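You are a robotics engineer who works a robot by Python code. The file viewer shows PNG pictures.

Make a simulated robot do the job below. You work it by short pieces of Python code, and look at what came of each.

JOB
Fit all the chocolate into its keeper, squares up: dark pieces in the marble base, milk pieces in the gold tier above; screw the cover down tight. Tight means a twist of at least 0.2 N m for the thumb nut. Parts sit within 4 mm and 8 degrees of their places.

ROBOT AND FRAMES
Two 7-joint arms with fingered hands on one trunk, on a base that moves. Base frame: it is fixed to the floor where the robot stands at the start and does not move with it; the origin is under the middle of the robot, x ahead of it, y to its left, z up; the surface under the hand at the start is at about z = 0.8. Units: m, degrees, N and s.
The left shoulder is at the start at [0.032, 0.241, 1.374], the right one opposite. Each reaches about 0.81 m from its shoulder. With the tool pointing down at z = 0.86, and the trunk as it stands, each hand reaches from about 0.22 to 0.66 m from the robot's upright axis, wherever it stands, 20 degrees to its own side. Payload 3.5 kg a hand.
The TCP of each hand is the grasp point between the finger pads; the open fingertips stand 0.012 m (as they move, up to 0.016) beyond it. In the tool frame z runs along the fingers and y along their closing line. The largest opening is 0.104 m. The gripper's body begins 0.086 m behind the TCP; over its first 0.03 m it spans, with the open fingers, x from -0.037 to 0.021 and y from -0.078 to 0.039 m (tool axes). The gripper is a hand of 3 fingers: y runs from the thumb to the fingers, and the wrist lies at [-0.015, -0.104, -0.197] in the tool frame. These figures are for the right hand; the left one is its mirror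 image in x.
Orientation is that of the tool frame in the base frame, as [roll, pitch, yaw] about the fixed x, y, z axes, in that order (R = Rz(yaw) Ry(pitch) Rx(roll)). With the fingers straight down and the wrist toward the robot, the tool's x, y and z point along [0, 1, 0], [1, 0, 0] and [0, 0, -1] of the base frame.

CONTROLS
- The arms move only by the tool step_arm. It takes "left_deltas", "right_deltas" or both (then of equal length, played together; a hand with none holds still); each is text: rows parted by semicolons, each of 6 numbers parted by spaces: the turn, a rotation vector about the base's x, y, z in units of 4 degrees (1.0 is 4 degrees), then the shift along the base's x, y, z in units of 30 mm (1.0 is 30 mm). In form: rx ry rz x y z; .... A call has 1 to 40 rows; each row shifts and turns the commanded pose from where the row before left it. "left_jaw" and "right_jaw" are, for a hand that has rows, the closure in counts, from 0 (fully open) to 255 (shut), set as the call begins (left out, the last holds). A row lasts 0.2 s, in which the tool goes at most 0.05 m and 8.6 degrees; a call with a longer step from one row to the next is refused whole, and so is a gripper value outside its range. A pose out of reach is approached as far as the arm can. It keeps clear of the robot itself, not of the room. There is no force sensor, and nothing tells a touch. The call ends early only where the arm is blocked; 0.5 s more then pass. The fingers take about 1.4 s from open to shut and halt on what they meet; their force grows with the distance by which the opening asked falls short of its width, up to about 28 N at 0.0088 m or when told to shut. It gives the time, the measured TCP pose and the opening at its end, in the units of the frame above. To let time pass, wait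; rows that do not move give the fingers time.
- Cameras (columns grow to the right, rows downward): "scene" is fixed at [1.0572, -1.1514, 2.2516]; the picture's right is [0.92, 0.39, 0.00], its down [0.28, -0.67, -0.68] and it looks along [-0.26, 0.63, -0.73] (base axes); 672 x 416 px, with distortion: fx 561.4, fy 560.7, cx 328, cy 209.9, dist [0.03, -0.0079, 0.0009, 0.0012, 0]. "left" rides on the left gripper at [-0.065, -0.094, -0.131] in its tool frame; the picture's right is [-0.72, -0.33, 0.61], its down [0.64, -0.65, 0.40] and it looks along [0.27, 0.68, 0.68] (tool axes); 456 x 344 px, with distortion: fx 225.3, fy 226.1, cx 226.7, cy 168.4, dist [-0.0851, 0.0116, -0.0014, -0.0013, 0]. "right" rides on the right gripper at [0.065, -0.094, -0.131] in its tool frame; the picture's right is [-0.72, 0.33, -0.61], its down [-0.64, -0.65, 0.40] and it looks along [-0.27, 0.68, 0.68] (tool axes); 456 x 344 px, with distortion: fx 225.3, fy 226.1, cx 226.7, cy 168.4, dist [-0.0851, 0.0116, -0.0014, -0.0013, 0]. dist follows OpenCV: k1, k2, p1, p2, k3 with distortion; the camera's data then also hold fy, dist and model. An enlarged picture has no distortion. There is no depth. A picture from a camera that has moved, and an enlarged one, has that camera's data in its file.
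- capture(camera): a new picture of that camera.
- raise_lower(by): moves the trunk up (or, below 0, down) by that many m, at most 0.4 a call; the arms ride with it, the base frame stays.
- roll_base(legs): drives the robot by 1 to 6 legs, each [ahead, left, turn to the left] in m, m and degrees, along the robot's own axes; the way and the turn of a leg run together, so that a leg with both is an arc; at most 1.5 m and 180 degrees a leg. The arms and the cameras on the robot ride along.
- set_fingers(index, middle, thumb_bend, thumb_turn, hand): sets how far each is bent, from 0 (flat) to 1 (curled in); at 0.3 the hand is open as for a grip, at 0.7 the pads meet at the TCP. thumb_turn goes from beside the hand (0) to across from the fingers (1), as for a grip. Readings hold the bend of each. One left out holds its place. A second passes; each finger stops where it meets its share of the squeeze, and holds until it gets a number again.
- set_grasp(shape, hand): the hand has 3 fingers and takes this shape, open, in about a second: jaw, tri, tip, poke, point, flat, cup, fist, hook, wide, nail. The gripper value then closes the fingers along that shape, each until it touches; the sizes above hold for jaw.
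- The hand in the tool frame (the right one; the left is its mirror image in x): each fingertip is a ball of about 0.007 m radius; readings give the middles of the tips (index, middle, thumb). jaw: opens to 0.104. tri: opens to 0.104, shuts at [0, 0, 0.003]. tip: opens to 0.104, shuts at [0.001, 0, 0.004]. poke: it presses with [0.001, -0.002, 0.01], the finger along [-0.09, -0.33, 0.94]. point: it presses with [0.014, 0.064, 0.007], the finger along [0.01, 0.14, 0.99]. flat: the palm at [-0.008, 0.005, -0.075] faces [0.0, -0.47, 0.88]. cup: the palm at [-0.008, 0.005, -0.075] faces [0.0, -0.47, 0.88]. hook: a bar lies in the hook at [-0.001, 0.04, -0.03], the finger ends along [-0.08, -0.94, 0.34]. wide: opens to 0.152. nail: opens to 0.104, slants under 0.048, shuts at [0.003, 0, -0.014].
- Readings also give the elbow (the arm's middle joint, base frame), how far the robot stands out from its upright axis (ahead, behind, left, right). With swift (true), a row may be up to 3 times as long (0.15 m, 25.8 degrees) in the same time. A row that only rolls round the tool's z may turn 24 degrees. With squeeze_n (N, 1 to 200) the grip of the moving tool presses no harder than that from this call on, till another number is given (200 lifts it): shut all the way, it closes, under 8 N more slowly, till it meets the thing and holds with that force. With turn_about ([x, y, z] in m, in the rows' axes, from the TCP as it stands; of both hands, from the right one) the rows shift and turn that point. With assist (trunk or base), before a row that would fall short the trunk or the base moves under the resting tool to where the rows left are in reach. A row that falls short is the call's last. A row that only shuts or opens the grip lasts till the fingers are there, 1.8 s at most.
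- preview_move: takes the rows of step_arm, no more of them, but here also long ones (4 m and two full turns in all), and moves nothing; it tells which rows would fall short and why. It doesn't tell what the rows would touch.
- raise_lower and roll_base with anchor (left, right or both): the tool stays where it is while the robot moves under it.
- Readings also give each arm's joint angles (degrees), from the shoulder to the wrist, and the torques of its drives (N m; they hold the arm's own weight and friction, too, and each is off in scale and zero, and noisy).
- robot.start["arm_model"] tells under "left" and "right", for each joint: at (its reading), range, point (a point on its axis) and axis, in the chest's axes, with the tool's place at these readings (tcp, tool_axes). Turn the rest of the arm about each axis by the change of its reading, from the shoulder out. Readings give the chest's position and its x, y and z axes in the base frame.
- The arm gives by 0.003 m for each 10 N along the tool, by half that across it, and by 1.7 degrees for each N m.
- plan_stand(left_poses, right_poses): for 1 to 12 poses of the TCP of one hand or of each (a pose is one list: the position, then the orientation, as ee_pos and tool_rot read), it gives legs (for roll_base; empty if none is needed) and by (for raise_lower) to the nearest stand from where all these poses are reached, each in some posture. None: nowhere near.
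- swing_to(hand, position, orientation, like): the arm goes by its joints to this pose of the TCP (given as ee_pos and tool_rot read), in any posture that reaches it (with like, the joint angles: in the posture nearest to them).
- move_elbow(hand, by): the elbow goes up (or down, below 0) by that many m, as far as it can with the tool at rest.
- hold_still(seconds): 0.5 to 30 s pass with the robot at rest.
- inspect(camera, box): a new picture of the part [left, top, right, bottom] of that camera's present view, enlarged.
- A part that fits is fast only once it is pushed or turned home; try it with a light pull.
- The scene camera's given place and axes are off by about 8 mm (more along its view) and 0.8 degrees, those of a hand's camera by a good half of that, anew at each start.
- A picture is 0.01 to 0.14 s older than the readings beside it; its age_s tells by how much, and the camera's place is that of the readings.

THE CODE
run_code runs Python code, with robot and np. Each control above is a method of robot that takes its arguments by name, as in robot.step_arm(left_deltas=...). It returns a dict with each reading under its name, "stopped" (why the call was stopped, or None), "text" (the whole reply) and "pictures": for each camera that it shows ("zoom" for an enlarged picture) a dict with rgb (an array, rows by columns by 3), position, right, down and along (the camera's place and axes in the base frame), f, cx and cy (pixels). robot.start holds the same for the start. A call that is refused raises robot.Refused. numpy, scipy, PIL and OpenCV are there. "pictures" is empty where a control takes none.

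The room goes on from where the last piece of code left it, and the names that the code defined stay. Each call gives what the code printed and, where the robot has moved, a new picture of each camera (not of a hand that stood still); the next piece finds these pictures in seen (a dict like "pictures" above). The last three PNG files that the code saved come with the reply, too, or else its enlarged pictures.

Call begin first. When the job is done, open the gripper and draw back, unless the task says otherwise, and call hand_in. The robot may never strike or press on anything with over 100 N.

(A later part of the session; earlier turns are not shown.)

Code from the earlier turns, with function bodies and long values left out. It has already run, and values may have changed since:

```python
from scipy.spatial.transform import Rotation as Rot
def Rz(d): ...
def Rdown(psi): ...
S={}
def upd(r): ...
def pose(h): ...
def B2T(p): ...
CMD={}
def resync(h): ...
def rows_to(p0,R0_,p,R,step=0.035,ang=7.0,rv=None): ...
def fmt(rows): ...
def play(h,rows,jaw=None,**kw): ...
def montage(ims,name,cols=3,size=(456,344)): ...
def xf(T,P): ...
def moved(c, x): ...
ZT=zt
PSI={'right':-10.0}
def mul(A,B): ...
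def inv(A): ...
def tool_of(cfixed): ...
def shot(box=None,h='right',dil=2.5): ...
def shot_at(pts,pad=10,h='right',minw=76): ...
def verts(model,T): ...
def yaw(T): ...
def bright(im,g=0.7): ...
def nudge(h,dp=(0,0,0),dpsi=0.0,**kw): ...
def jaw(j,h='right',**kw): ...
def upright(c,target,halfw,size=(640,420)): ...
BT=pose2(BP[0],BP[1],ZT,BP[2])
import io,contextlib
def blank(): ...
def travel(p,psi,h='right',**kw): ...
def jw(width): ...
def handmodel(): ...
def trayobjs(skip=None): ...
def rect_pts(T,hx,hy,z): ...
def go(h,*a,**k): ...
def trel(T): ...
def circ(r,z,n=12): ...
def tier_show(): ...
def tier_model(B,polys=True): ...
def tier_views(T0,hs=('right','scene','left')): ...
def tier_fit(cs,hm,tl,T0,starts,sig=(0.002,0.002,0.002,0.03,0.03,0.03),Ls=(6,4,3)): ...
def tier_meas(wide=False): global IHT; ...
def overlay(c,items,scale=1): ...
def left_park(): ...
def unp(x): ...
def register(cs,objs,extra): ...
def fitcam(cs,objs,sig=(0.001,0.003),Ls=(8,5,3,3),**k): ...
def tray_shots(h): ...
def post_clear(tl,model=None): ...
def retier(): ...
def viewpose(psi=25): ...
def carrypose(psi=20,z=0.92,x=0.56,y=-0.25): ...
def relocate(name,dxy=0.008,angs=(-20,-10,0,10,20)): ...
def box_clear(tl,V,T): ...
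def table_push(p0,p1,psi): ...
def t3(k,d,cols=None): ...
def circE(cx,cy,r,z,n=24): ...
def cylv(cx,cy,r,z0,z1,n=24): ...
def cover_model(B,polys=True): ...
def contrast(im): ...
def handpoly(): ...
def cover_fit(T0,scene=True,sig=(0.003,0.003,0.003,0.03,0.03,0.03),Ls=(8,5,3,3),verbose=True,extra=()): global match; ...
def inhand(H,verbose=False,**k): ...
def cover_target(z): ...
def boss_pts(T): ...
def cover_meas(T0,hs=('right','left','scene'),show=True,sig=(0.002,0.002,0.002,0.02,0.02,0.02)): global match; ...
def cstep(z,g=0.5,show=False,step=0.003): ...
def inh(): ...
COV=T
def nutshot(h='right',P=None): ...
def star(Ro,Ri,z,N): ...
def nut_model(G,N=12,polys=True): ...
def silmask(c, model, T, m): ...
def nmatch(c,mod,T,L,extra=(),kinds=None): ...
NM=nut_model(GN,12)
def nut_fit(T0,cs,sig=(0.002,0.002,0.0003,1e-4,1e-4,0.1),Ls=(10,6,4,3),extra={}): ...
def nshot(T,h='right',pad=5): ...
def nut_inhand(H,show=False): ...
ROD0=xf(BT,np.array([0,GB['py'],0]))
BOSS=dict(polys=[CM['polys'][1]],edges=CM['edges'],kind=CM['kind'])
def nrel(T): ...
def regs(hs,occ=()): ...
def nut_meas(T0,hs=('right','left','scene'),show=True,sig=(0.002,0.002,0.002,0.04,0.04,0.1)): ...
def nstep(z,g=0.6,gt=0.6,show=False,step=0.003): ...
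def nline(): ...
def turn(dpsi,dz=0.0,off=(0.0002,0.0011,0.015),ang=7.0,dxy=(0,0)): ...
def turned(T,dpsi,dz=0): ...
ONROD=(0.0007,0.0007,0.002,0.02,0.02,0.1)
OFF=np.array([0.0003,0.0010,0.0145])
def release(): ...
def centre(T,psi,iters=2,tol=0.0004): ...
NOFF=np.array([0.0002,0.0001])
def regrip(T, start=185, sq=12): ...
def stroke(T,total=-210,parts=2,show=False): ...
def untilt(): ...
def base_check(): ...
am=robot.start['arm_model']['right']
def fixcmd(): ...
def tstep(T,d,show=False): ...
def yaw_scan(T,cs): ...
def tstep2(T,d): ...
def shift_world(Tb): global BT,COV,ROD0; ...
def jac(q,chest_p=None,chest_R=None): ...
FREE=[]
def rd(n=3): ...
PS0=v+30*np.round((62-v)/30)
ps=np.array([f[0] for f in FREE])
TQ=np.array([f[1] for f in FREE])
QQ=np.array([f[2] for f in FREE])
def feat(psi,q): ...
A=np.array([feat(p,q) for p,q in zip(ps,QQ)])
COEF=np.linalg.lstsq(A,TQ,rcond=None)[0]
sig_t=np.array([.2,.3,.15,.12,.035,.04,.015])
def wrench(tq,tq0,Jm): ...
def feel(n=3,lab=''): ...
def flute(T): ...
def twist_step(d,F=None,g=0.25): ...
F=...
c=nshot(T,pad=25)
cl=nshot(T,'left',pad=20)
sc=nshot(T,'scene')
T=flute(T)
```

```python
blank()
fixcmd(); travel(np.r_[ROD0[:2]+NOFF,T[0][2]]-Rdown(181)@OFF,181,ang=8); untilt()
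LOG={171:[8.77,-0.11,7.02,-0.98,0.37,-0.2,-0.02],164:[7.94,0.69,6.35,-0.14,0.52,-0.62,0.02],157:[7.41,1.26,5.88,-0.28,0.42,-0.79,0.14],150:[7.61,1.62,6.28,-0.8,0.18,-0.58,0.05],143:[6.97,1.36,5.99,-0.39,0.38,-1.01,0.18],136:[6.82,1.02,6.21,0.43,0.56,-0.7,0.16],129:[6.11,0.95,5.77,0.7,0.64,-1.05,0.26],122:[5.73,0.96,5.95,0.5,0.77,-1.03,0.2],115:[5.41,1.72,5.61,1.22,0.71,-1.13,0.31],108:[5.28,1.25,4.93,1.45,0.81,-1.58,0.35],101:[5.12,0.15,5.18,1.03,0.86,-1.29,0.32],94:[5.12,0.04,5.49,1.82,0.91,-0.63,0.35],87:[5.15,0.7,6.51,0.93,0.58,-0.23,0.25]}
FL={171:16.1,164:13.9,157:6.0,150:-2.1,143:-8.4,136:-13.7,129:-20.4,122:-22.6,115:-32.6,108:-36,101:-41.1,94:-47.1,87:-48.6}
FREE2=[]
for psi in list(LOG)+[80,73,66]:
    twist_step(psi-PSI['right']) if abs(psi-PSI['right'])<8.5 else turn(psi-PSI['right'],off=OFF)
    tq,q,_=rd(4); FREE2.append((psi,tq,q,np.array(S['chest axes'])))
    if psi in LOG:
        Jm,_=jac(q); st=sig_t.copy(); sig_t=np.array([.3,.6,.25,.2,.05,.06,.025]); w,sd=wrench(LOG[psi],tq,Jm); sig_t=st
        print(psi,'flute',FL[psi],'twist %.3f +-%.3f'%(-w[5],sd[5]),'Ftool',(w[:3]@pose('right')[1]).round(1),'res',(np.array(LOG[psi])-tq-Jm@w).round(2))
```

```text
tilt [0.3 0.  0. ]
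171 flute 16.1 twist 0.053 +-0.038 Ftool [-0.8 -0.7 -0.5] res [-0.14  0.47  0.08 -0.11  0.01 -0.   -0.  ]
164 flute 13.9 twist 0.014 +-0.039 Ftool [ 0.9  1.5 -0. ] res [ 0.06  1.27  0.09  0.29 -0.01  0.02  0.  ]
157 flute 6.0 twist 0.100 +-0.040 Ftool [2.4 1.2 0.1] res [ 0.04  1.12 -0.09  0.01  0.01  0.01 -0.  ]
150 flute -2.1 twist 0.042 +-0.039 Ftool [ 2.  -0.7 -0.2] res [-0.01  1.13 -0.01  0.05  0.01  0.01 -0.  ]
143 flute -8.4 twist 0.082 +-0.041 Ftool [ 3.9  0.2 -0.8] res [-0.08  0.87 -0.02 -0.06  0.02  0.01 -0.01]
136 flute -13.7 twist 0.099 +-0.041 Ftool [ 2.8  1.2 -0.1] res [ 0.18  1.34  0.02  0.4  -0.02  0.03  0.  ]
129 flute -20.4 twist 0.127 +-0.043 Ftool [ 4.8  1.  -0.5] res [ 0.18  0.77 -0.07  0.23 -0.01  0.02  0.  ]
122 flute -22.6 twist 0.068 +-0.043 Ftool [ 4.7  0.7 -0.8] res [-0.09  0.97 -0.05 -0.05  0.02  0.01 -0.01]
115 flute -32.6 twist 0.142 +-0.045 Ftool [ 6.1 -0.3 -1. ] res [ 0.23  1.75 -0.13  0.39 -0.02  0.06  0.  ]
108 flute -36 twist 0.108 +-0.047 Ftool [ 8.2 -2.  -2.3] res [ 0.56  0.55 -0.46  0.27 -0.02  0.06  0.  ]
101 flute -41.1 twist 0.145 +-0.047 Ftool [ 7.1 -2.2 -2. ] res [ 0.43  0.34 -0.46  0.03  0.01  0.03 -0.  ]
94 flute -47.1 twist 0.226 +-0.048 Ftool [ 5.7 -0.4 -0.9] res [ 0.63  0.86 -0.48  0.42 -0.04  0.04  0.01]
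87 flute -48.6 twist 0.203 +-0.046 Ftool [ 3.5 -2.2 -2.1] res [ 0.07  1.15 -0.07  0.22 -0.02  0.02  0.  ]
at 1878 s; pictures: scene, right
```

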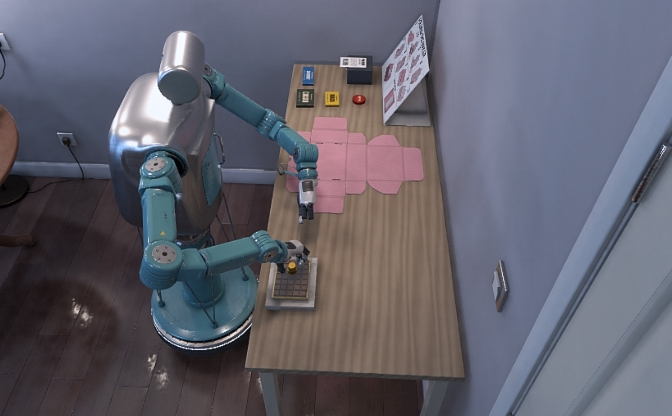

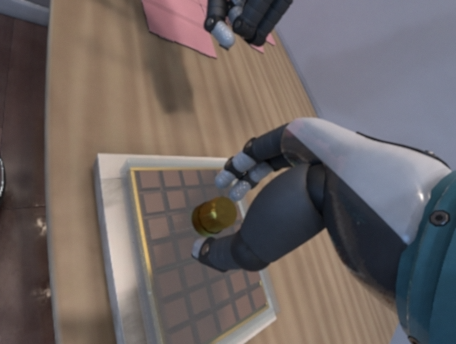

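```python
blank()
def Rside(al,ga):
    a,g=np.radians([al,ga]); z=np.array([np.cos(g)*np.cos(a),np.cos(g)*np.sin(a),-np.sin(g)]); x=np.array([np.sin(g)*np.cos(a),np.sin(g)*np.sin(a),np.cos(g)]); return np.c_[x,np.cross(z,x),z]
print(np.abs(Rside(110,90)-Rdown(20)).max())
with contextlib.redirect_stdout(io.StringIO()): T=nut_meas(T,show=False,sig=ONROD)
fixcmd()
nudge('right',[0,0,0.05],step=0.01)
upd(robot.set_grasp(shape='tip',hand='right'))
for w in (0.022,0.044): jaw(jw(w),squeeze_n=10); print(w,S['right_width'],S['right_fingertips'])
travel(ROD0+[0,0,0.125],10,ang=7)
def prev(seq):
    p0,R0_=CMD['right']; rows=[]
    for p,R in seq: rows+=rows_to(p0,R0_,p,R,0.1,20); p0,R0_=p,R
    return robot.preview_move(right_deltas=fmt(rows))['text'].split('\n')[0][:400]
for ga in (30,20):
  for al in (120,100,80,60,40):
    print(ga,al,prev([(ROD0+[0,0,0.125],Rside(100,ga)),(ROD0+[0,0,0.125],Rside(al,ga)),(ROD0+[0,0,0.07],Rside(al,ga))]))
```

```text
1.1102230246251565e-16
0.022 0.0217 [[0.001, 0.0115, 0.0014], [-0.0099, -0.0041, -0.0505], [0.0015, -0.0129, 0.001]]
0.044 0.0427 [[0.0003, 0.0292, 0.0038], [-0.0088, -0.0038, -0.0477], [-0.0005, -0.0301, 0.0034]]
30 120 every row is in reach
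30 100 every row is in reach
30 80 every row is in reach
30 60 every row is in reach
30 40 right hand would fall short: row 6 (row 6: joint 4 at its end (1 is at the shoulder); short by 0.003 m and 14.0 degrees; another posture of the arm reaches the last pose; with assist the robot looks for a place from which the rows are in reach)
20 120 every row is in reach
20 100 every row is in reach
20 80 every row is in reach
20 60 every row is in reach
20 40 every row is in reach
at 1885 s; pictures: scene, right
```

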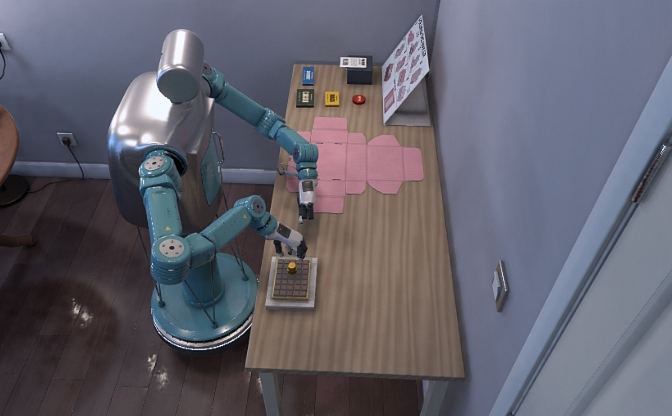

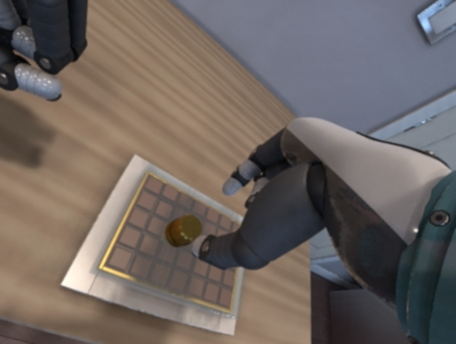

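```python
blank()
go('right',ROD0+[0,0,0.135],Rside(105,55),ang=6,quiet=True); print(B2T(S['right_elbow']).round(3),S['right_joint angles'])
go('right',ROD0+[0,0,0.125],Rside(110,20),ang=6,quiet=True); print(B2T(S['right_elbow']).round(3),S['right_joint angles'])
tl=pose('right'); print('wrist',B2T(xf(tl,np.array([-0.015,-0.104,-0.197]))).round(3), Rot.from_matrix(tl[1]@CMD['right'][1].T).as_rotvec(degrees=True).round(2))
Jm,_=jac(S['right_joint angles']); print(Jm.round(2)); print(wrench(np.zeros(7),np.zeros(7),Jm)[1].round(3))
```

```text
[ 0.076 -0.647  1.163] [100.9, 95.0, -110.5, 127.2, 76.1, -26.4, 52.7]
[ 0.16  -0.631  1.203] [-42.7, 107.1, -0.5, 103.7, 47.5, 44.3, 101.7]
wrist [ 0.324 -0.593  0.978] [-0.03  0.1  -0.12]
[[ 0.23  0.08  0.35  0.34 -0.94  0.  ]
 [ 0.    0.13  0.04 -0.58 -0.21  0.78]
 [ 0.19  0.2   0.32  0.54 -0.82  0.18]
 [-0.33  0.27  0.09  0.61  0.54  0.59]
 [ 0.15 -0.    0.08  0.43  0.4  -0.81]
 [-0.07  0.06  0.2   0.9  -0.19  0.39]
 [ 0.01  0.01  0.04  0.31  0.91 -0.27]]
[0.494 0.573 0.359 0.05  0.032 0.108]
at 1891 s; pictures: scene, right
```

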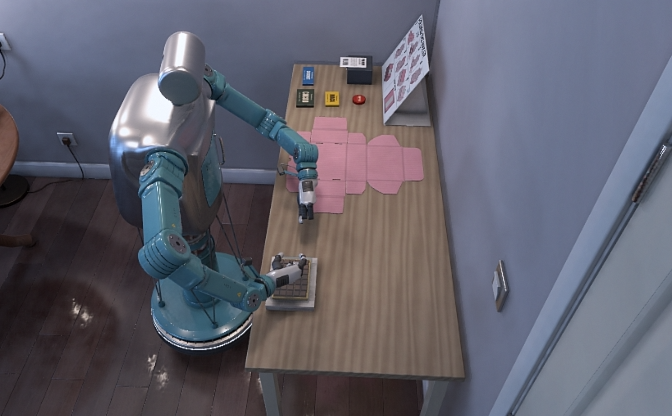

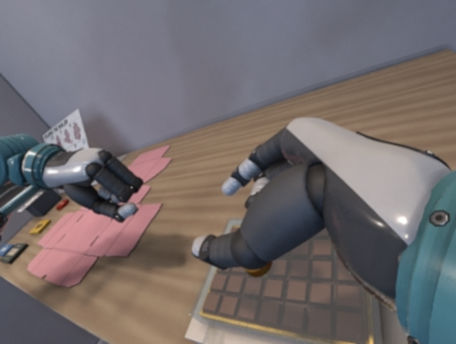

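```python
blank()
GA=20; OFFS=np.array([0.0008,0.0,0.0022]); GH=0.0690
def gpt(): return np.r_[ROD0[:2]+NOFF,ZT+GH]
def side_target(al,dz=0): R=Rside(al,GA); return gpt()+[0,0,dz]-R@OFFS,R
AL=117.5
go('right',*side_target(AL,0.03),step=0.008,ang=4,quiet=True); print(B2T(S['right_elbow']).round(3),S['right_joint angles'])
go('right',*side_target(AL,0.014),step=0.005,quiet=True)
hm=handmodel(); tl=pose('right')
print('lowest hand points',[round((xf(tl,P)[:,2].min()-ZT)*1000) for P in hm['polys']])
c=shot(None); cl=shot_at(np.array([ROD0+[dx,dy,z] for dx in(-.06,.06) for dy in(-.08,.03) for z in(.04,.11)]),3,'left',76); sc=shot_at(rect_pts(BT,.085,.11,0.04),8,'scene',112)
montage([overlay(c,[(NM,T,(255,0,0))],2),bright(upright(cl,ROD0+[0,0,.075],0.07,(560,420))['rgb']),sc['rgb']],'a.png',3,(560,420))
```

```text
[ 0.202 -0.614  1.191] [-60.1, 114.5, 9.4, 93.0, 46.5, 55.4, 102.5]
lowest hand points [73, 76, 83, 73, 77, 81, 78, 78, 81, 85, 81, 81, 149]
at 1894 s; pictures: scene, right, a.png
```

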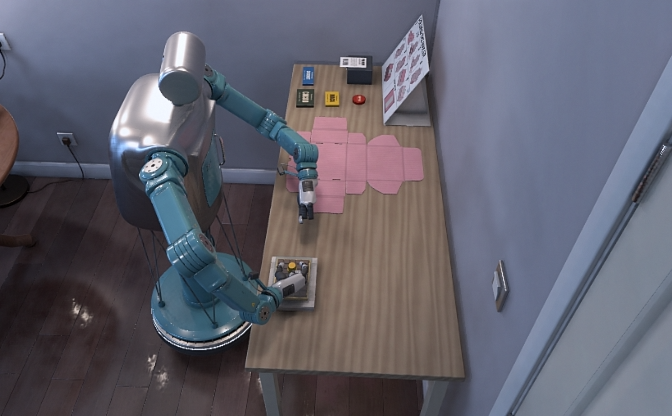

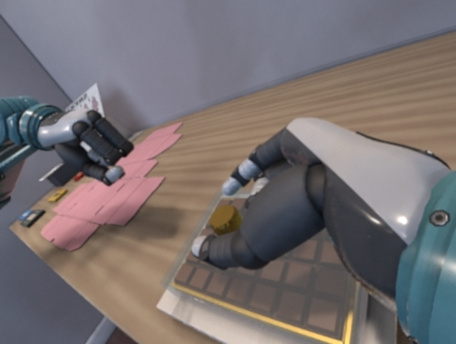

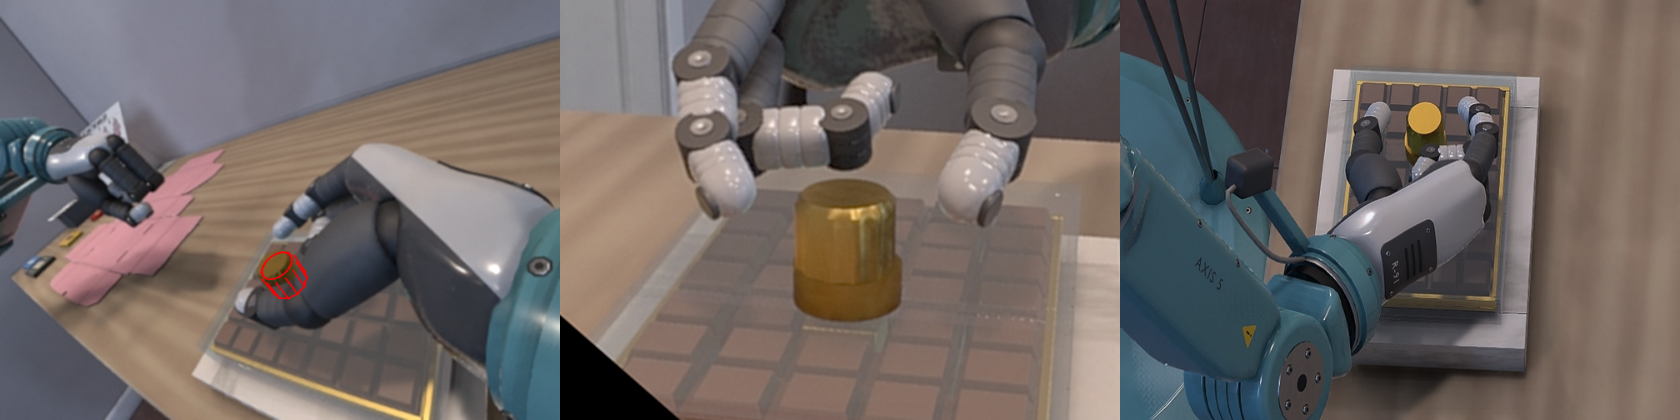

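```python
blank()
go('right',*side_target(AL),step=0.005,quiet=True)
def side_inhand(show=False):
    Tn=(np.r_[ROD0[:2]+NOFF,ZT+0.05907],T[1]); c=nshot(Tn,pad=15)
    Tf=nut_fit(Tn,[c],sig=(0.002,0.002,0.002,0.005,0.005,0.02),Ls=(10,6,4,3)); tl=tool_of(c)
    g=xf(inv(tl),xf(Tf,np.array([0,0,GH-0.05907]))); side_inhand.c=c; side_inhand.T=Tf
    print('   nut in hand',(g*1000).round(1),nut_fit.info); return g
def side_centre(n=3):
    for i in range(n+1):
        g=side_inhand(); e=CMD['right'][1]@(g-OFFS)
        if np.linalg.norm(e)<0.0005 or i==n: break
        go('right',CMD['right'][0]+0.65*e,step=0.003,quiet=True)
side_centre()
def sturn(d,dp=(0,0,0),ang=4):
    global AL
    p0,R0_=CMD['right']; c=p0+R0_@OFFS; n=int(max(1,np.ceil(abs(d)/ang))); rows=[]; pp_=p0
    for k in range(1,n+1):
        p=c+Rz(d*k/n)@(p0-c)+np.array(dp)*k/n; rows.append(np.r_[0,0,d/n/4,(p-pp_)/0.03]); pp_=p
    r=play('right',rows); CMD['right']=(pp_,Rz(d)@R0_); AL+=d
    if r['stopped']: raise RuntimeError(r['text'])
m=overlay(side_inhand.c,[(NM,side_inhand.T,(255,0,0))],1); m[side_inhand.c['mask']>0]//=2
cl=shot_at(np.array([ROD0+[dx,dy,z] for dx in(-.04,.04) for dy in(-.03,.03) for z in(.05,.09)]),3,'left',76)
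montage([m,bright(upright(cl,ROD0+[0,0,.068],0.045,(560,420))['rgb'])],'a.png',2,(560,420))
FREE3=[]
for rep in range(2):
    sturn(4); sturn(-4)
    for k in range(9):
        tq,q,sdv=rd(5); FREE3.append((AL,tq,q)); print(round(AL,1),tq.round(2),q.round(0))
        if k<8: sturn(-5)
    sturn(40)
print(B2T(S['right_elbow']).round(3))
```

```text
right err mm [-0.9 -0.9  8.7] deg [ 0.18  0.09 -0.2 ] q [-66.3, 124.7, 2.8, 88.9, 60.4, 65.1, 94.1] w 0.0429
   nut in hand [-7.9  0.1  5.1] r:38/0.50
right err mm [ 2.8 -1.7 13.3] deg [-0.42 -0.7  -0.53] q [-66.0, 124.4, 2.8, 89.2, 60.7, 64.2, 93.3] w 0.0429
   nut in hand [-4.2 -1.3  7.6] r:76/0.70
right err mm [ 2.4 -2.6 15.8] deg [-0.62 -0.76 -0.53] q [-67.4, 125.6, 2.5, 88.7, 62.3, 65.0, 92.1] w 0.0429
   nut in hand [-2.6 -1.1  4.7] r:81/0.75
right err mm [ 3.4 -3.1 18.5] deg [-0.62 -0.76 -0.53] q [-67.4, 125.6, 2.5, 88.7, 62.3, 65.0, 92.1] w 0.0429
   nut in hand [-2.6 -1.1  4.8] r:81/0.77
117.5 [ 6.42  2.44  2.98 -1.5   0.06  0.97 -0.07] [-65. 124.   2.  92.  64.  62.  90.]
112.5 [ 5.81  2.67  3.4  -1.13  0.05  1.01 -0.07] [-64. 121.   2.  96.  68.  58.  86.]
107.5 [ 5.54  2.96  3.69 -0.69 -0.01  0.99 -0.07] [-62. 117.   3. 101.  72.  54.  81.]
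102.5 [ 5.07  3.28  3.9  -0.42 -0.08  0.98 -0.07] [-61. 114.   3. 105.  77.  51.  76.]
97.5 [ 4.59  3.29  4.17 -0.05 -0.14  0.98 -0.07] [-61. 110.   4. 109.  83.  48.  69.]
92.5 [ 4.24  3.21  4.27  0.23 -0.21  0.98 -0.07] [-61. 107.   6. 112.  90.  47.  62.]
87.5 [ 4.05  2.78  4.33  0.74 -0.28  0.95 -0.07] [-63. 105.   8. 116.  98.  47.  53.]
82.5 [ 3.96  2.53  4.03  0.91 -0.36  0.84 -0.07] [-63. 105.   8. 120. 107.  52.  46.]
77.5 [ 4.23  1.66  3.76  0.99 -0.41  0.82 -0.07] [-68. 108.   9. 122. 114.  59.  42.]
117.5 [ 6.58  2.27  2.83 -1.67  0.1   0.97 -0.07] [-66. 125.   1.  92.  66.  64.  89.]
112.5 [ 6.1   2.63  3.02 -1.21  0.02  1.   -0.05] [-64. 122.   1.  96.  70.  60.  85.]
107.5 [ 5.66  2.78  3.38 -0.9  -0.04  1.01 -0.05] [-63. 119.   1. 100.  74.  56.  81.]
102.5 [ 5.13  3.22  3.57 -0.45 -0.08  0.98 -0.06] [-61. 115.   2. 104.  79.  53.  76.]
97.5 [ 4.82  3.23  3.86 -0.11 -0.12  0.99 -0.06] [-61. 112.   3. 108.  85.  51.  69.]
92.5 [ 4.53  3.17  3.88  0.34 -0.21  0.94 -0.05] [-62. 109.   5. 112.  91.  49.  61.]
87.5 [ 4.18  2.84  4.06  0.57 -0.3   0.91 -0.07] [-63. 107.   7. 116.  99.  50.  53.]
82.5 [ 3.96  2.4   4.09  0.87 -0.35  0.87 -0.05] [-66. 106.   9. 119. 107.  53.  47.]
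77.5 [ 4.    1.89  3.77  1.2  -0.44  0.84 -0.07] [-67. 108.   8. 123. 114.  59.  42.]
[ 0.246 -0.589  1.191]
at 1954 s; pictures: scene, right, a.png
```

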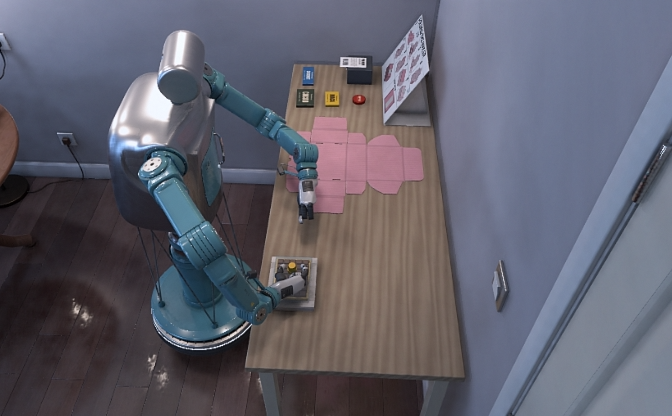

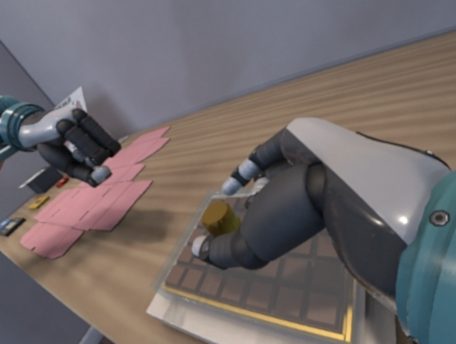

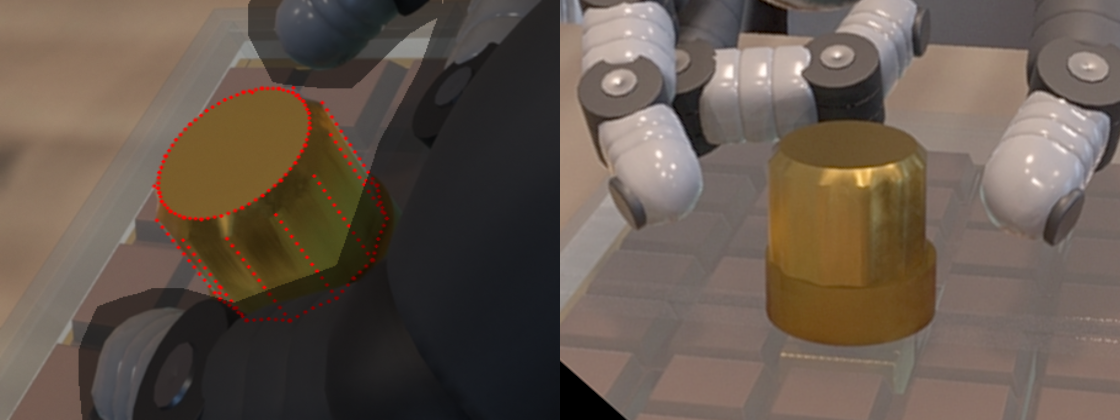

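```python
blank()
print(pose('right')[0],CMD['right'][0],side_target(AL)[0],AL)
r=robot.preview_move(right_deltas='0 0 0 0 0 -0.1; 0 0 0 0 0 -0.1; 0 0 0 0 0 -0.1'); print(r['text'])
r=upd(robot.step_arm(right_deltas='0 0 0 0 0 0')); print(r['text'])
side_inhand(); base_check();
```

```text
[ 0.5424 -0.2349  0.8758] [ 0.53838629 -0.23271875  0.85556649] [ 0.54103318 -0.23449373  0.86839671] 117.5
right hand would fall short: row 3 (row 3: joint 1 at its end (1 is at the shoulder); short by 0.004 m and 0.0 degrees; another posture of the arm reaches the last pose; with assist the robot looks for a place from which the rows are in reach)
right fingertips at the last pose, as now bent (base frame): [[0.568, -0.22, 0.864], [0.559, -0.28, 0.874], [0.514, -0.244, 0.864]]
clock: 1954.1
left_ee_pos: [0.5195, -0.0714, 0.8973]
left_tool_rot: [158.8, 0.4, 30.7]
left_width: 0.0
left_shape: fist
left_bend: [1.0, 1.0, 0.85, 0.84]
left_fingertips: [[-0.0053, -0.0049, -0.0581], [0.0087, -0.0071, -0.0577], [-0.0205, 0.0183, -0.0182]]
left_joint angles: [54.7, 6.9, -57.2, 89.5, 62.7, -53.1, -21.5]
left_joint torques: [11.1, -3.29, 4.32, 4.08, 0.34, 0.67, 0.1]
left_elbow: [0.2327, 0.2453, 0.9755]
right_ee_pos: [0.5425, -0.2348, 0.8757]
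right_tool_rot: [178.6, -69.0, 115.3]
right_width: 0.0429
right_shape: tip
right_bend: [0.52, 0.93, 0.53, 1.0]
right_fingertips: [[0.0003, 0.0292, 0.0038], [-0.0088, -0.0038, -0.0477], [-0.0005, -0.0301, 0.0034]]
right_joint angles: [-65.4, 124.0, 1.9, 91.8, 64.5, 62.6, 90.0]
right_joint torques: [6.46, 2.01, 2.92, -1.2, 0.12, 0.92, -0.09]
right_elbow: [0.4323, -0.4732, 1.1939]
right joints allow a turn about the tool's z of: [70.0, 0.0]
trunk travel left (down, up): [-0.271, 0.483]
robot x, y, heading: [0.0316, -0.0981, 20.0]
stands out: [0.507, 0.24, 0.32, 0.57]
chest position: [0.0843, -0.0779, 1.1779]
chest axes: [[0.9283, 0.3398, -0.1513], [-0.3437, 0.9391, 0.0], [0.1421, 0.052, 0.9885]]
   nut in hand [-3.4 -2.6  5.6] r:75/0.63
   marble moved [-0.08 -0.14 -0.  ] yaw -0.01 q 1.00 n 76
at 1954 s; pictures: scene
```

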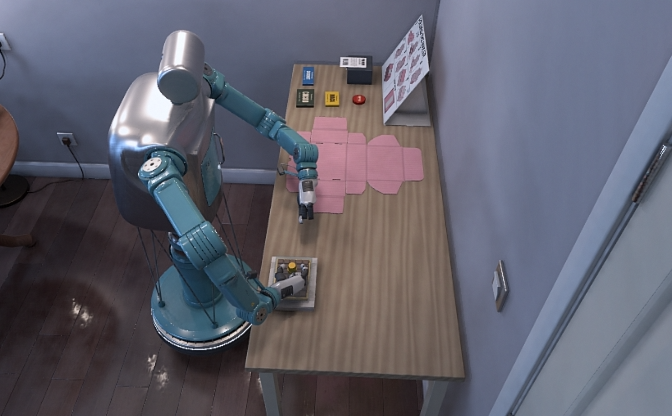

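```python
blank()
resync('right')
go('right',CMD['right'][0]+[0,0,0.035],step=0.01,quiet=True)
for by in (-0.08,-0.08):
    r=upd(robot.move_elbow(hand='right',by=by)); print(r['stopped'],B2T(S['right_elbow']).round(3),S['right_joint angles'],(pose('right')[0]-CMD['right'][0]).round(4))
Jm,_=jac(S['right_joint angles']); print(Jm.round(2)); print(wrench(np.zeros(7),np.zeros(7),Jm)[1].round(3))
```

```text
None [ 0.152 -0.636  1.17 ] [-63.2, 101.4, 25.4, 97.7, 30.1, 42.8, 113.0] [ 0.0013  0.0012 -0.0021]
None [ 0.151 -0.636  1.169] [-63.0, 101.4, 25.2, 97.8, 30.1, 42.8, 113.0] [ 0.0014  0.0013 -0.0018]
[[ 0.25  0.09  0.36  0.34 -0.94 -0.  ]
 [-0.03  0.26  0.02 -0.29 -0.11  0.95]
 [ 0.22  0.16  0.34  0.51 -0.86  0.06]
 [-0.32  0.28  0.11  0.61  0.41  0.68]
 [ 0.13  0.02  0.11  0.53  0.43 -0.73]
 [-0.12  0.06  0.18  0.82 -0.05  0.57]
 [ 0.01  0.01  0.04  0.25  0.93 -0.28]]
[0.489 0.521 0.341 0.049 0.034 0.11 ]
at 1957 s; pictures: scene, right
```

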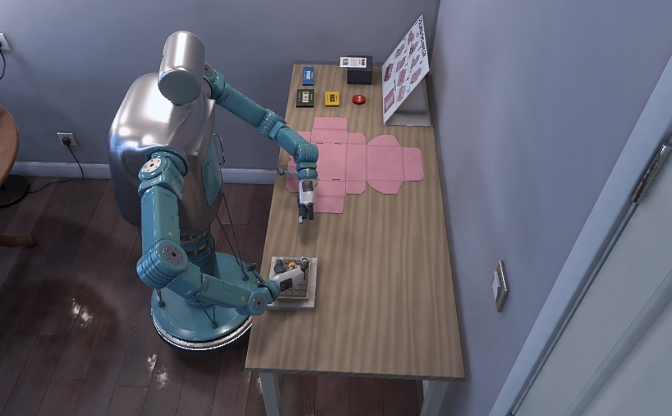

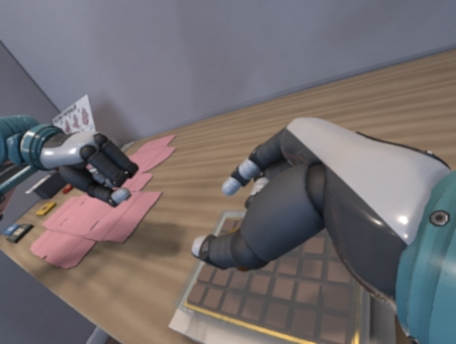

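```python
blank()
from scipy.optimize import least_squares
def fk(q):
    C=(np.array(S['chest position']),np.array(S['chest axes']).T); Tm=(np.zeros(3),np.eye(3)); pts=[]
    for i in range(7):
        p=xf(Tm,np.array(am['point'][i])); a=Tm[1]@np.array(am['axis'][i]); a/=np.linalg.norm(a); pts.append(xf(C,p))
        R=Rot.from_rotvec(a*np.radians(q[i]-am['at'][i])).as_matrix(); Tm=mul((p-R@p,R),Tm)
    return mul(C,mul(Tm,(np.array(am['tcp']),np.array(am['tool_axes']).T))),pts
Tq,pts=fk(S['right_joint angles']); print(Tq[0],pose('right')[0],Rot.from_matrix(Tq[1]@pose('right')[1].T).as_rotvec(degrees=True),pts[3],S['right_elbow'])
rng=np.array(am['range'])
def ik(p,R,ez,q0):
    def f(q):
        Tq,pts=fk(q); return np.r_[(Tq[0]-p)*1000,Rot.from_matrix(Tq[1]@R.T).as_rotvec(degrees=True)*3,(pts[3][2]-ez)*100]
    r=least_squares(f,q0,bounds=(rng[:,0]+3,rng[:,1]-3)); return r.x,np.linalg.norm(r.fun[:6]),fk(r.x)[1][3]
for al in (147.5,117.5,87.5):
  for ez in (1.10,1.03,0.97):
    best=None
    for q0 in ([40,50,-50,110,0,30,90],[60,60,-70,110,-40,30,140],[60,60,-70,110,100,-30,0]):
        q,e,el=ik(*side_target(al),ez,np.array(q0,float))
        if e<1:
            Jm,_=jac(q); print(al,ez,q.round(0),B2T(el).round(2),'sdMz %.3f'%wrench(np.zeros(7),np.zeros(7),Jm)[1][5])
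```

```text
[ 0.54319597 -0.23490853  0.90848628] [ 0.5439 -0.2335  0.9089] [ 0.01993373 -0.01612111 -0.05189176] [ 0.35890225 -0.54596819  1.16917989] [0.3593, -0.5462, 1.1695]
147.5 1.1 [  81.   56. -119.   56.    5.   81.  127.] [ 0.25 -0.58  1.1 ] sdMz 0.109
147.5 1.1 [  81.   56. -119.   56.    5.   81.  127.] [ 0.25 -0.58  1.1 ] sdMz 0.109
147.5 1.1 [ 61.  58. -79.  56. 161. -83. -41.] [ 0.22 -0.58  1.06] sdMz 0.117
147.5 1.03 [ 47.  54. -52.  56. -35.  87. 147.] [ 0.21 -0.57  1.03] sdMz 0.123
147.5 1.03 [ 47.  54. -52.  56. -35.  87. 147.] [ 0.21 -0.57  1.03] sdMz 0.123
147.5 1.03 [ 47.  54. -52.  56. 145. -87. -33.] [ 0.21 -0.57  1.03] sdMz 0.123
147.5 0.97 [ 34.  39.  -7.  56. -69. 102. 158.] [ 0.2  -0.53  0.97] sdMz 0.125
147.5 0.97 [ 34.  39.  -7.  56. -69. 102. 158.] [ 0.2  -0.53  0.97] sdMz 0.125
147.5 0.97 [  34.   39.   -7.   56.  111. -102.  -22.] [ 0.2  -0.53  0.97] sdMz 0.125
117.5 1.1 [ 45.  77. -76.  88.   5.  46. 129.] [ 0.14 -0.63  1.1 ] sdMz 0.119
117.5 1.1 [ 45.  77. -76.  88.   5.  46. 129.] [ 0.14 -0.63  1.1 ] sdMz 0.119
117.5 1.1 [ 11.  70. -30.  88. 161. -47. -34.] [ 0.1  -0.62  1.06] sdMz 0.133
117.5 1.03 [  5.  64. -17.  88. -31.  50. 154.] [ 0.09 -0.61  1.03] sdMz 0.138
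117.5 1.03 [  5.  64. -17.  88. -31.  50. 154.] [ 0.09 -0.61  1.03] sdMz 0.138
117.5 1.03 [  5.  64. -17.  88. 149. -50. -26.] [ 0.09 -0.61  1.03] sdMz 0.138
117.5 0.97 [  1.  49.   3.  88. -56.  62. 169.] [ 0.08 -0.57  0.97] sdMz 0.143
117.5 0.97 [  1.  49.   3.  88. -56.  62. 169.] [ 0.08 -0.57  0.97] sdMz 0.143
117.5 0.97 [  1.  48.   4.  88. 124. -62. -11.] [ 0.08 -0.57  0.97] sdMz 0.143
87.5 1.1 [-22.  79. -16. 113.  68.  21.  69.] [ 0.06 -0.64  1.1 ] sdMz 0.125
87.5 1.1 [-22.  79. -16. 113.  68.  21.  69.] [ 0.06 -0.64  1.1 ] sdMz 0.125
87.5 1.1 [-22.  79. -16. 113.  68.  21.  69.] [ 0.06 -0.64  1.1 ] sdMz 0.125
87.5 1.03 [-27.  59.   4. 113. -22.  10. 148.] [ 0.01 -0.6   1.03] sdMz 0.120
87.5 1.03 [-27.  59.   4. 113. -22.  10. 148.] [ 0.01 -0.6   1.03] sdMz 0.120
87.5 1.03 [-27.  59.   4. 113. -22.  10. 148.] [ 0.01 -0.6   1.03] sdMz 0.120
at 1957 s; pictures: none, as the robot has not moved
```

```python
blank()
resync('right')
p,R=side_target(117.5,0.15); print(prev([(p,R)]))
go('right',p,R,step=0.02,quiet=True); print(S['right_joint angles'],B2T(S['right_elbow']).round(3))
q,e,el=ik(p,R,1.08,np.array([45,77,-76,88,5,46,129.])); print(q.round(0),e,B2T(el))
r=upd(robot.swing_to(hand='right',position=[float(x) for x in p],orientation=[float(x) for x in Rot.from_matrix(R).as_euler('xyz',degrees=True)],like=[float(x) for x in q]))
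print(r['stopped'],S['right_joint angles'],B2T(S['right_elbow']).round(3),(pose('right')[0]-p).round(4))
CMD['right']=(p,R)
print(prev([side_target(117.5,0.0),side_target(87.5,0.0)]))
```

```text
every row is in reach
[-31.4, 82.9, 25.3, 105.8, -19.3, 44.0, 165.5] [ 0.075 -0.64   1.137]
[ 136.   95. -144.  106.  -15.   43.  162.] 1.126021388851327 [ 0.08129403 -0.64335896  1.149372  ]
None [95.2, 92.9, -104.8, 106.1, -9.9, 42.8, 158.7] [ 0.086 -0.644  1.16 ] [-0.0002 -0.     -0.0008]
every row is in reach
at 1964 s; pictures: scene, right
```

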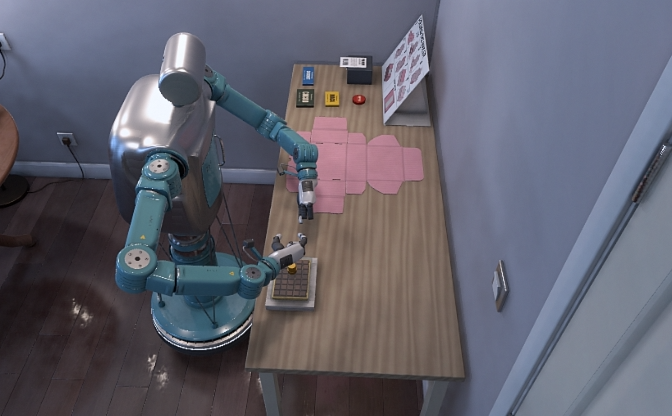

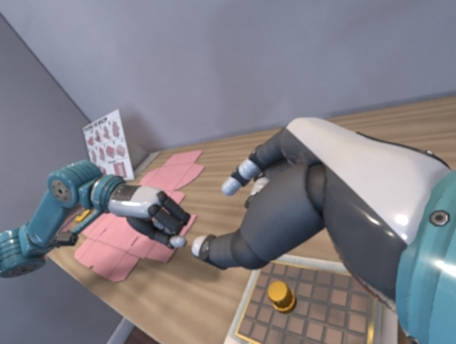

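```python
blank()
AL=147.5
print(prev([side_target(AL,0.07),side_target(AL,0.0),side_target(AL-40,0.0)]))
for dz in (0.07,0.03,0.012,0.0):
    go('right',*side_target(AL,dz),step=0.012 if dz>0.02 else 0.005,ang=4,quiet=True)
    e=np.linalg.norm(pose('right')[0]-CMD['right'][0]); print(dz,round(e*1000,1),S['right_joint angles'],B2T(S['right_elbow']).round(3),S['right_joint torques'])
    if e>0.004: break
else:
    side_centre()
m=overlay(side_inhand.c,[(NM,side_inhand.T,(255,0,0))],1); m[side_inhand.c['mask']>0]//=2
def lview():
    cl=shot_at(np.array([ROD0+[dx,dy,z] for dx in(-.04,.04) for dy in(-.03,.03) for z in(.05,.09)]),3,'left',76); return bright(upright(cl,ROD0+[0,0,.068],0.045,(560,420))['rgb'])
montage([m,lview()],'a.png',2,(560,420))
```

```text
every row is in reach
0.07 0.9 [85.0, 65.1, -107.7, 68.5, -5.6, 78.7, 139.2] [ 0.219 -0.604  1.128] [6.82, 2.29, 6.17, -0.7, 0.5, 0.37, -0.1]
0.03 1.2 [78.8, 60.5, -107.3, 61.4, -3.7, 80.2, 133.7] [ 0.235 -0.59   1.107] [7.28, 2.75, 5.72, -1.14, 0.54, 0.53, -0.08]
0.012 1.8 [76.2, 58.6, -107.1, 58.2, -2.9, 81.0, 131.6] [ 0.238 -0.585  1.097] [7.01, 3.82, 5.12, -0.9, 0.46, 0.49, -0.1]
0.0 1.3 [74.5, 56.8, -106.8, 55.4, -2.4, 81.8, 130.4] [ 0.243 -0.578  1.092] [7.33, 3.8, 5.27, -0.96, 0.53, 0.51, -0.09]
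   nut in hand [ 1.3 -1.3  3.6] r:89/0.80
   nut in hand [-2.1  0.3  4.4] r:62/0.48
   nut in hand [3.3 0.2 0.5] r:90/0.76
   nut in hand [1.6 0.6 1.7] r:67/0.45
at 1971 s; pictures: scene, right, a.png
```

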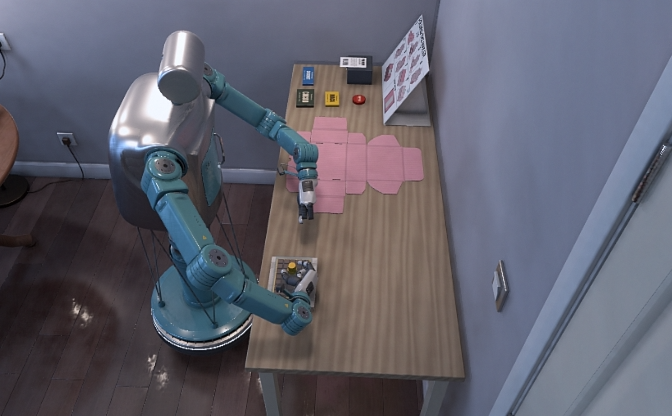

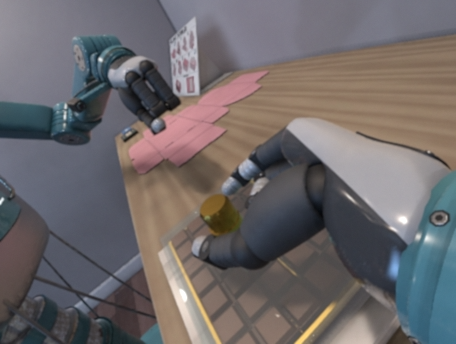

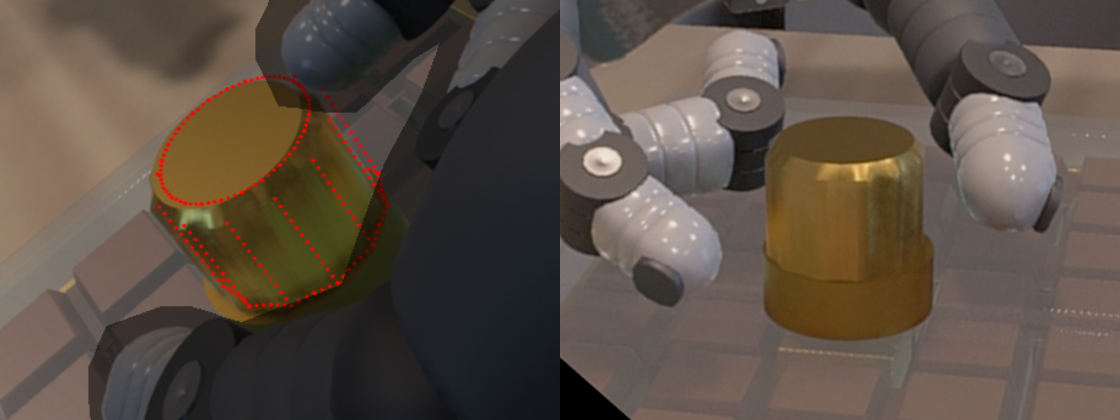

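```python
blank()
def side_inhand(show=False):
    Tn=(np.r_[ROD0[:2]+NOFF,ZT+0.05907],Rz(yaw(T))); c=nshot(Tn,pad=15); best=None
    for a,b in [(0,0),(1,0),(-1,0),(0,1),(0,-1),(1,1),(-1,1),(1,-1),(-1,-1)]:
        T0=(Tn[0]+0.001*(a*c['right']+b*c['down']),Tn[1])
        try: Tf=nut_fit(T0,[c],sig=(0.0012,0.0012,0.0012,0.005,0.005,0.02),Ls=(8,4,3))
        except ValueError: continue
        if best is None or nut_fit.q>best[0]: best=(nut_fit.q,Tf,nut_fit.info)
    Tf=best[1]; tl=tool_of(c)
    g=xf(inv(tl),xf(Tf,np.array([0,0,GH-0.05907]))); side_inhand.c=c; side_inhand.T=Tf
    print('   nut in hand',(g*1000).round(1),best[2],'| by readings',(xf(inv(pose('right')),gpt())*1000).round(1),(xf(inv(tl),gpt())*1000).round(1)); return g
side_centre(4)
m=overlay(side_inhand.c,[(NM,side_inhand.T,(255,0,0))],1); m[side_inhand.c['mask']>0]//=2
montage([m,lview()],'a.png',2,(560,420))
```

```text
nut in hand [ 2.2 -0.6  1.9] r:93/0.82 | by readings [ 0.3 -1.2  1.2] [0.  0.8 1. ]
   nut in hand [1.  0.2 1.9] r:81/0.85 | by readings [-0.1  0.5  0.7] [-0.3  1.3  1.3]
at 1972 s; pictures: scene, a.png
```

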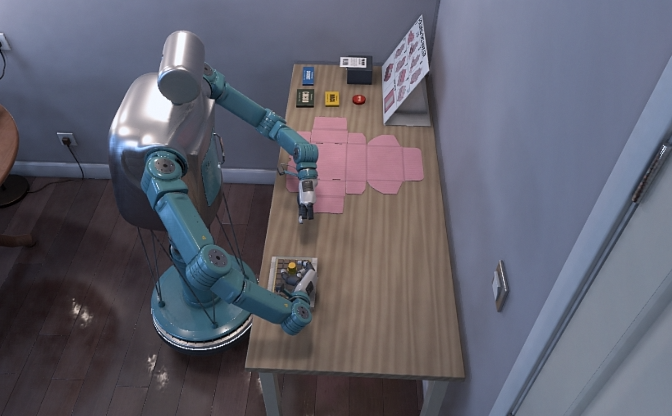

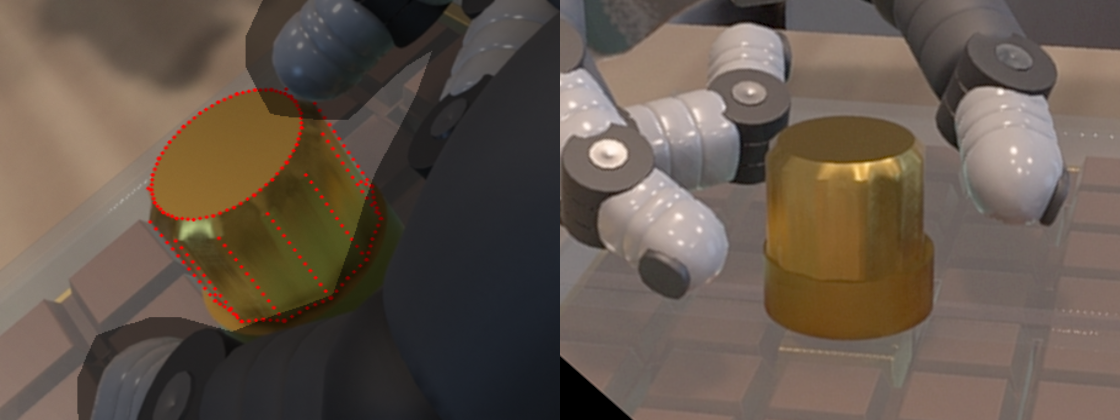

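```python
blank()
FREE3=[]
for rep in range(2):
    sturn(4); sturn(-4)
    for k in range(9):
        tq,q,sdv=rd(6); FREE3.append((AL,tq,q))
        if rep==1: print(round(AL,1),tq.round(2),q.round(0),((pose('right')[0]-CMD['right'][0])*1000).round(1))
        if k<8: sturn(-5)
    sturn(40)
ps=np.array([f[0] for f in FREE3]); TQ=np.array([f[1] for f in FREE3]); QQ=np.array([f[2] for f in FREE3])
PQ=[np.polyfit(ps,QQ[:,2],2)]
def feat3(al,q): x=(al-127.5)/20; return np.array([1,x,x*x,(q[2]-np.polyval(PQ[0],al))/3])
A=np.array([feat3(p,q) for p,q in zip(ps,QQ)]); COEF3=np.linalg.solve(A.T@A+np.diag([0,0,0,0.5]),A.T@TQ); print('baseline rms',(TQ-A@COEF3).std(0).round(3),A[:,3].round(1))
side_centre(3)
```

```text
147.5 [ 7.38  3.72  5.28 -1.12  0.53  0.61 -0.05] [  74.   58. -106.   57.   -3.   81.  131.] [-1.  -0.1  0.4]
142.5 [ 6.82  3.88  5.52 -0.85  0.53  0.6  -0.06] [  74.   61. -106.   62.   -1.   75.  131.] [-1.   0.3  0.4]
137.5 [ 6.48  4.28  5.85 -0.72  0.48  0.59 -0.07] [  73.   65. -105.   68.    1.   69.  130.] [-0.6  0.2  0.7]
132.5 [ 5.98  4.5   5.87 -0.52  0.46  0.62 -0.06] [  71.   68. -104.   73.    3.   64.  129.] [-1.1 -0.3 -0.3]
127.5 [ 5.68  4.89  6.05 -0.42  0.4   0.68 -0.07] [  70.   72. -103.   78.    6.   58.  128.] [-0.9 -0.3  0.1]
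122.5 [ 5.14  5.26  6.15 -0.06  0.37  0.67 -0.07] [  68.   75. -102.   84.   10.   52.  125.] [-1.3  0.2 -0.8]
117.5 [ 4.81  5.61  6.16  0.06  0.29  0.72 -0.07] [  65.   78. -101.   89.   15.   46.  121.] [-1.5  0.5 -1.2]
112.5 [ 4.35  6.32  6.1   0.26  0.26  0.77 -0.07] [  63.   80. -100.   93.   21.   42.  117.] [-1.5 -0.1 -1.3]
107.5 [ 4.13  6.58  6.    0.39  0.17  0.84 -0.07] [ 60.  82. -99.  97.  29.  37. 110.] [-0.5  0.3 -0.6]
baseline rms [0.053 0.075 0.041 0.054 0.009 0.009 0.005] [ 0.2 -0.9 -0.7 -0.6 -0.6 -0.6 -0.6 -0.6 -0.7  0.2  0.4  0.6  0.7  0.7  0.7  0.7  0.6  0.6]
   nut in hand [1.2 0.8 1.4] r:85/0.86 | by readings [ 0.5  1.1 -0. ] [-0.1  0.9  1.2]
   nut in hand [1.1 0.5 0.5] r:80/0.84 | by readings [-0.   0.8 -0.6] [-1.6  0.3 -0.6]
   nut in hand [0.7 0.4 2.5] r:85/0.82 | by readings [-1.6  0.1  2.1] [-1.4  0.1  1.5]
   nut in hand [0.6 0.2 2.5] r:85/0.79 | by readings [-1.7  0.   2.1] [-1.6 -0.   1.5]
at 2037 s; pictures: scene
```

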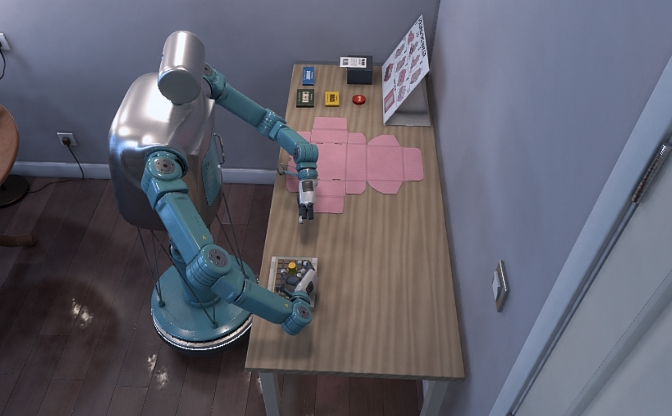

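```python
blank()
sig3=np.array([.10,.16,.08,.08,.018,.022,.011])
def feel3(n=5,lab=''):
    tq,q,_=rd(n); Jm,_=jac(q); d=tq-feat3(AL,q)@COEF3; s=np.hypot(sig3,0.04*d); A=Jm/s[:,None]; P=np.diag(1/np.array([15,15,15,.05,.05,1.])**2)
    Cv=np.linalg.inv(A.T@A+P); w=Cv@A.T@(d/s); R=pose('right')[1]; ft=np.array(S['right_fingertips'])*1000
    print(lab,'al %.1f twist %.3f +-%.3f Ftool'%(AL,-w[5],np.sqrt(Cv[5,5])),(w[:3]@R).round(1),'Mxy',w[3:5].round(2),'w',S['right_width'],'index',ft[0].round(1),'thumb',ft[2].round(1))
    return -w[5],w[:3]
LIM=[]
def flute3():
    global T
    hm=handmodel(); tl=pose('right')
    x=register(tray_shots('left'),trayobjs(),[(NM,T),(BOSS,COV),(hm,tl)])
    cl=moved(shot_at(verts(NM,T),6,'left',76),x); LIM.append(bright(upright(cl,ROD0+[0,0,.068],0.03,(400,300))['rgb']))
    Tn=(np.r_[ROD0[:2]+NOFF,ZT+0.05907],Rz(yaw(T)))
    Tl=nut_fit(Tn,[cl],sig=(0.0005,0.0005,0.0003,0.003,0.003,0.02),Ls=(5,3,3),extra={'left':[(hm,tl)]}); o,a,b=yaw_scan(Tl,[cl])
    with contextlib.redirect_stdout(io.StringIO()): g=side_inhand()
    o2,a2,b2=yaw_scan(side_inhand.T,[side_inhand.c])
    print('      flute left %.1f (%.2f/%.2f) right %.1f (%.2f/%.2f) in hand'%((yaw(Tl)+o)%30,a,b,(yaw(side_inhand.T)+o2)%30,a2,b2),(g*1000).round(1))
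    T=(Tn[0],Rz(yaw(Tl)+o))
feel3(lab='open'); flute3()
jaw(jw(0.030),squeeze_n=6); jaw(255,squeeze_n=6); jaw(255,squeeze_n=14); M,F=feel3(lab='14N'); flute3()
jaw(255,squeeze_n=200); M,F=feel3(lab='max'); flute3()
montage(LIM[-3:],'a.png',3,(400,300))
```

```text
open al 147.5 twist 0.007 +-0.075 Ftool [-0.  -0.1  0.1] Mxy [ 0.01 -0.01] w 0.043 index [ 0.3 29.2  3.8] thumb [ -0.5 -30.1   3.4]
      flute left 11.8 (0.31/0.93) right 12.8 (0.73/1.42) in hand [0.6 0.2 2.3]
14N al 147.5 twist -0.001 +-0.076 Ftool [-1.8  1.5 -2.1] Mxy [-0.    0.02] w 0.02 index [-0.4 16.4  4. ] thumb [  0.  -17.8   2.1]
      flute left 11.9 (0.24/0.95) right 26.8 (0.00/0.00) in hand [-2.8 -0.4  0.7]
max al 147.5 twist 0.063 +-0.079 Ftool [-6.2  3.6 -5.8] Mxy [-0.02  0.03] w 0.0172 index [ 1.8 13.   1.9] thumb [  0.1 -14.4   2.9]
      flute left 11.9 (0.39/0.90) right 26.9 (0.00/0.00) in hand [-1.7  0.8 -0.2]
at 2047 s; pictures: scene, right, a.png
```

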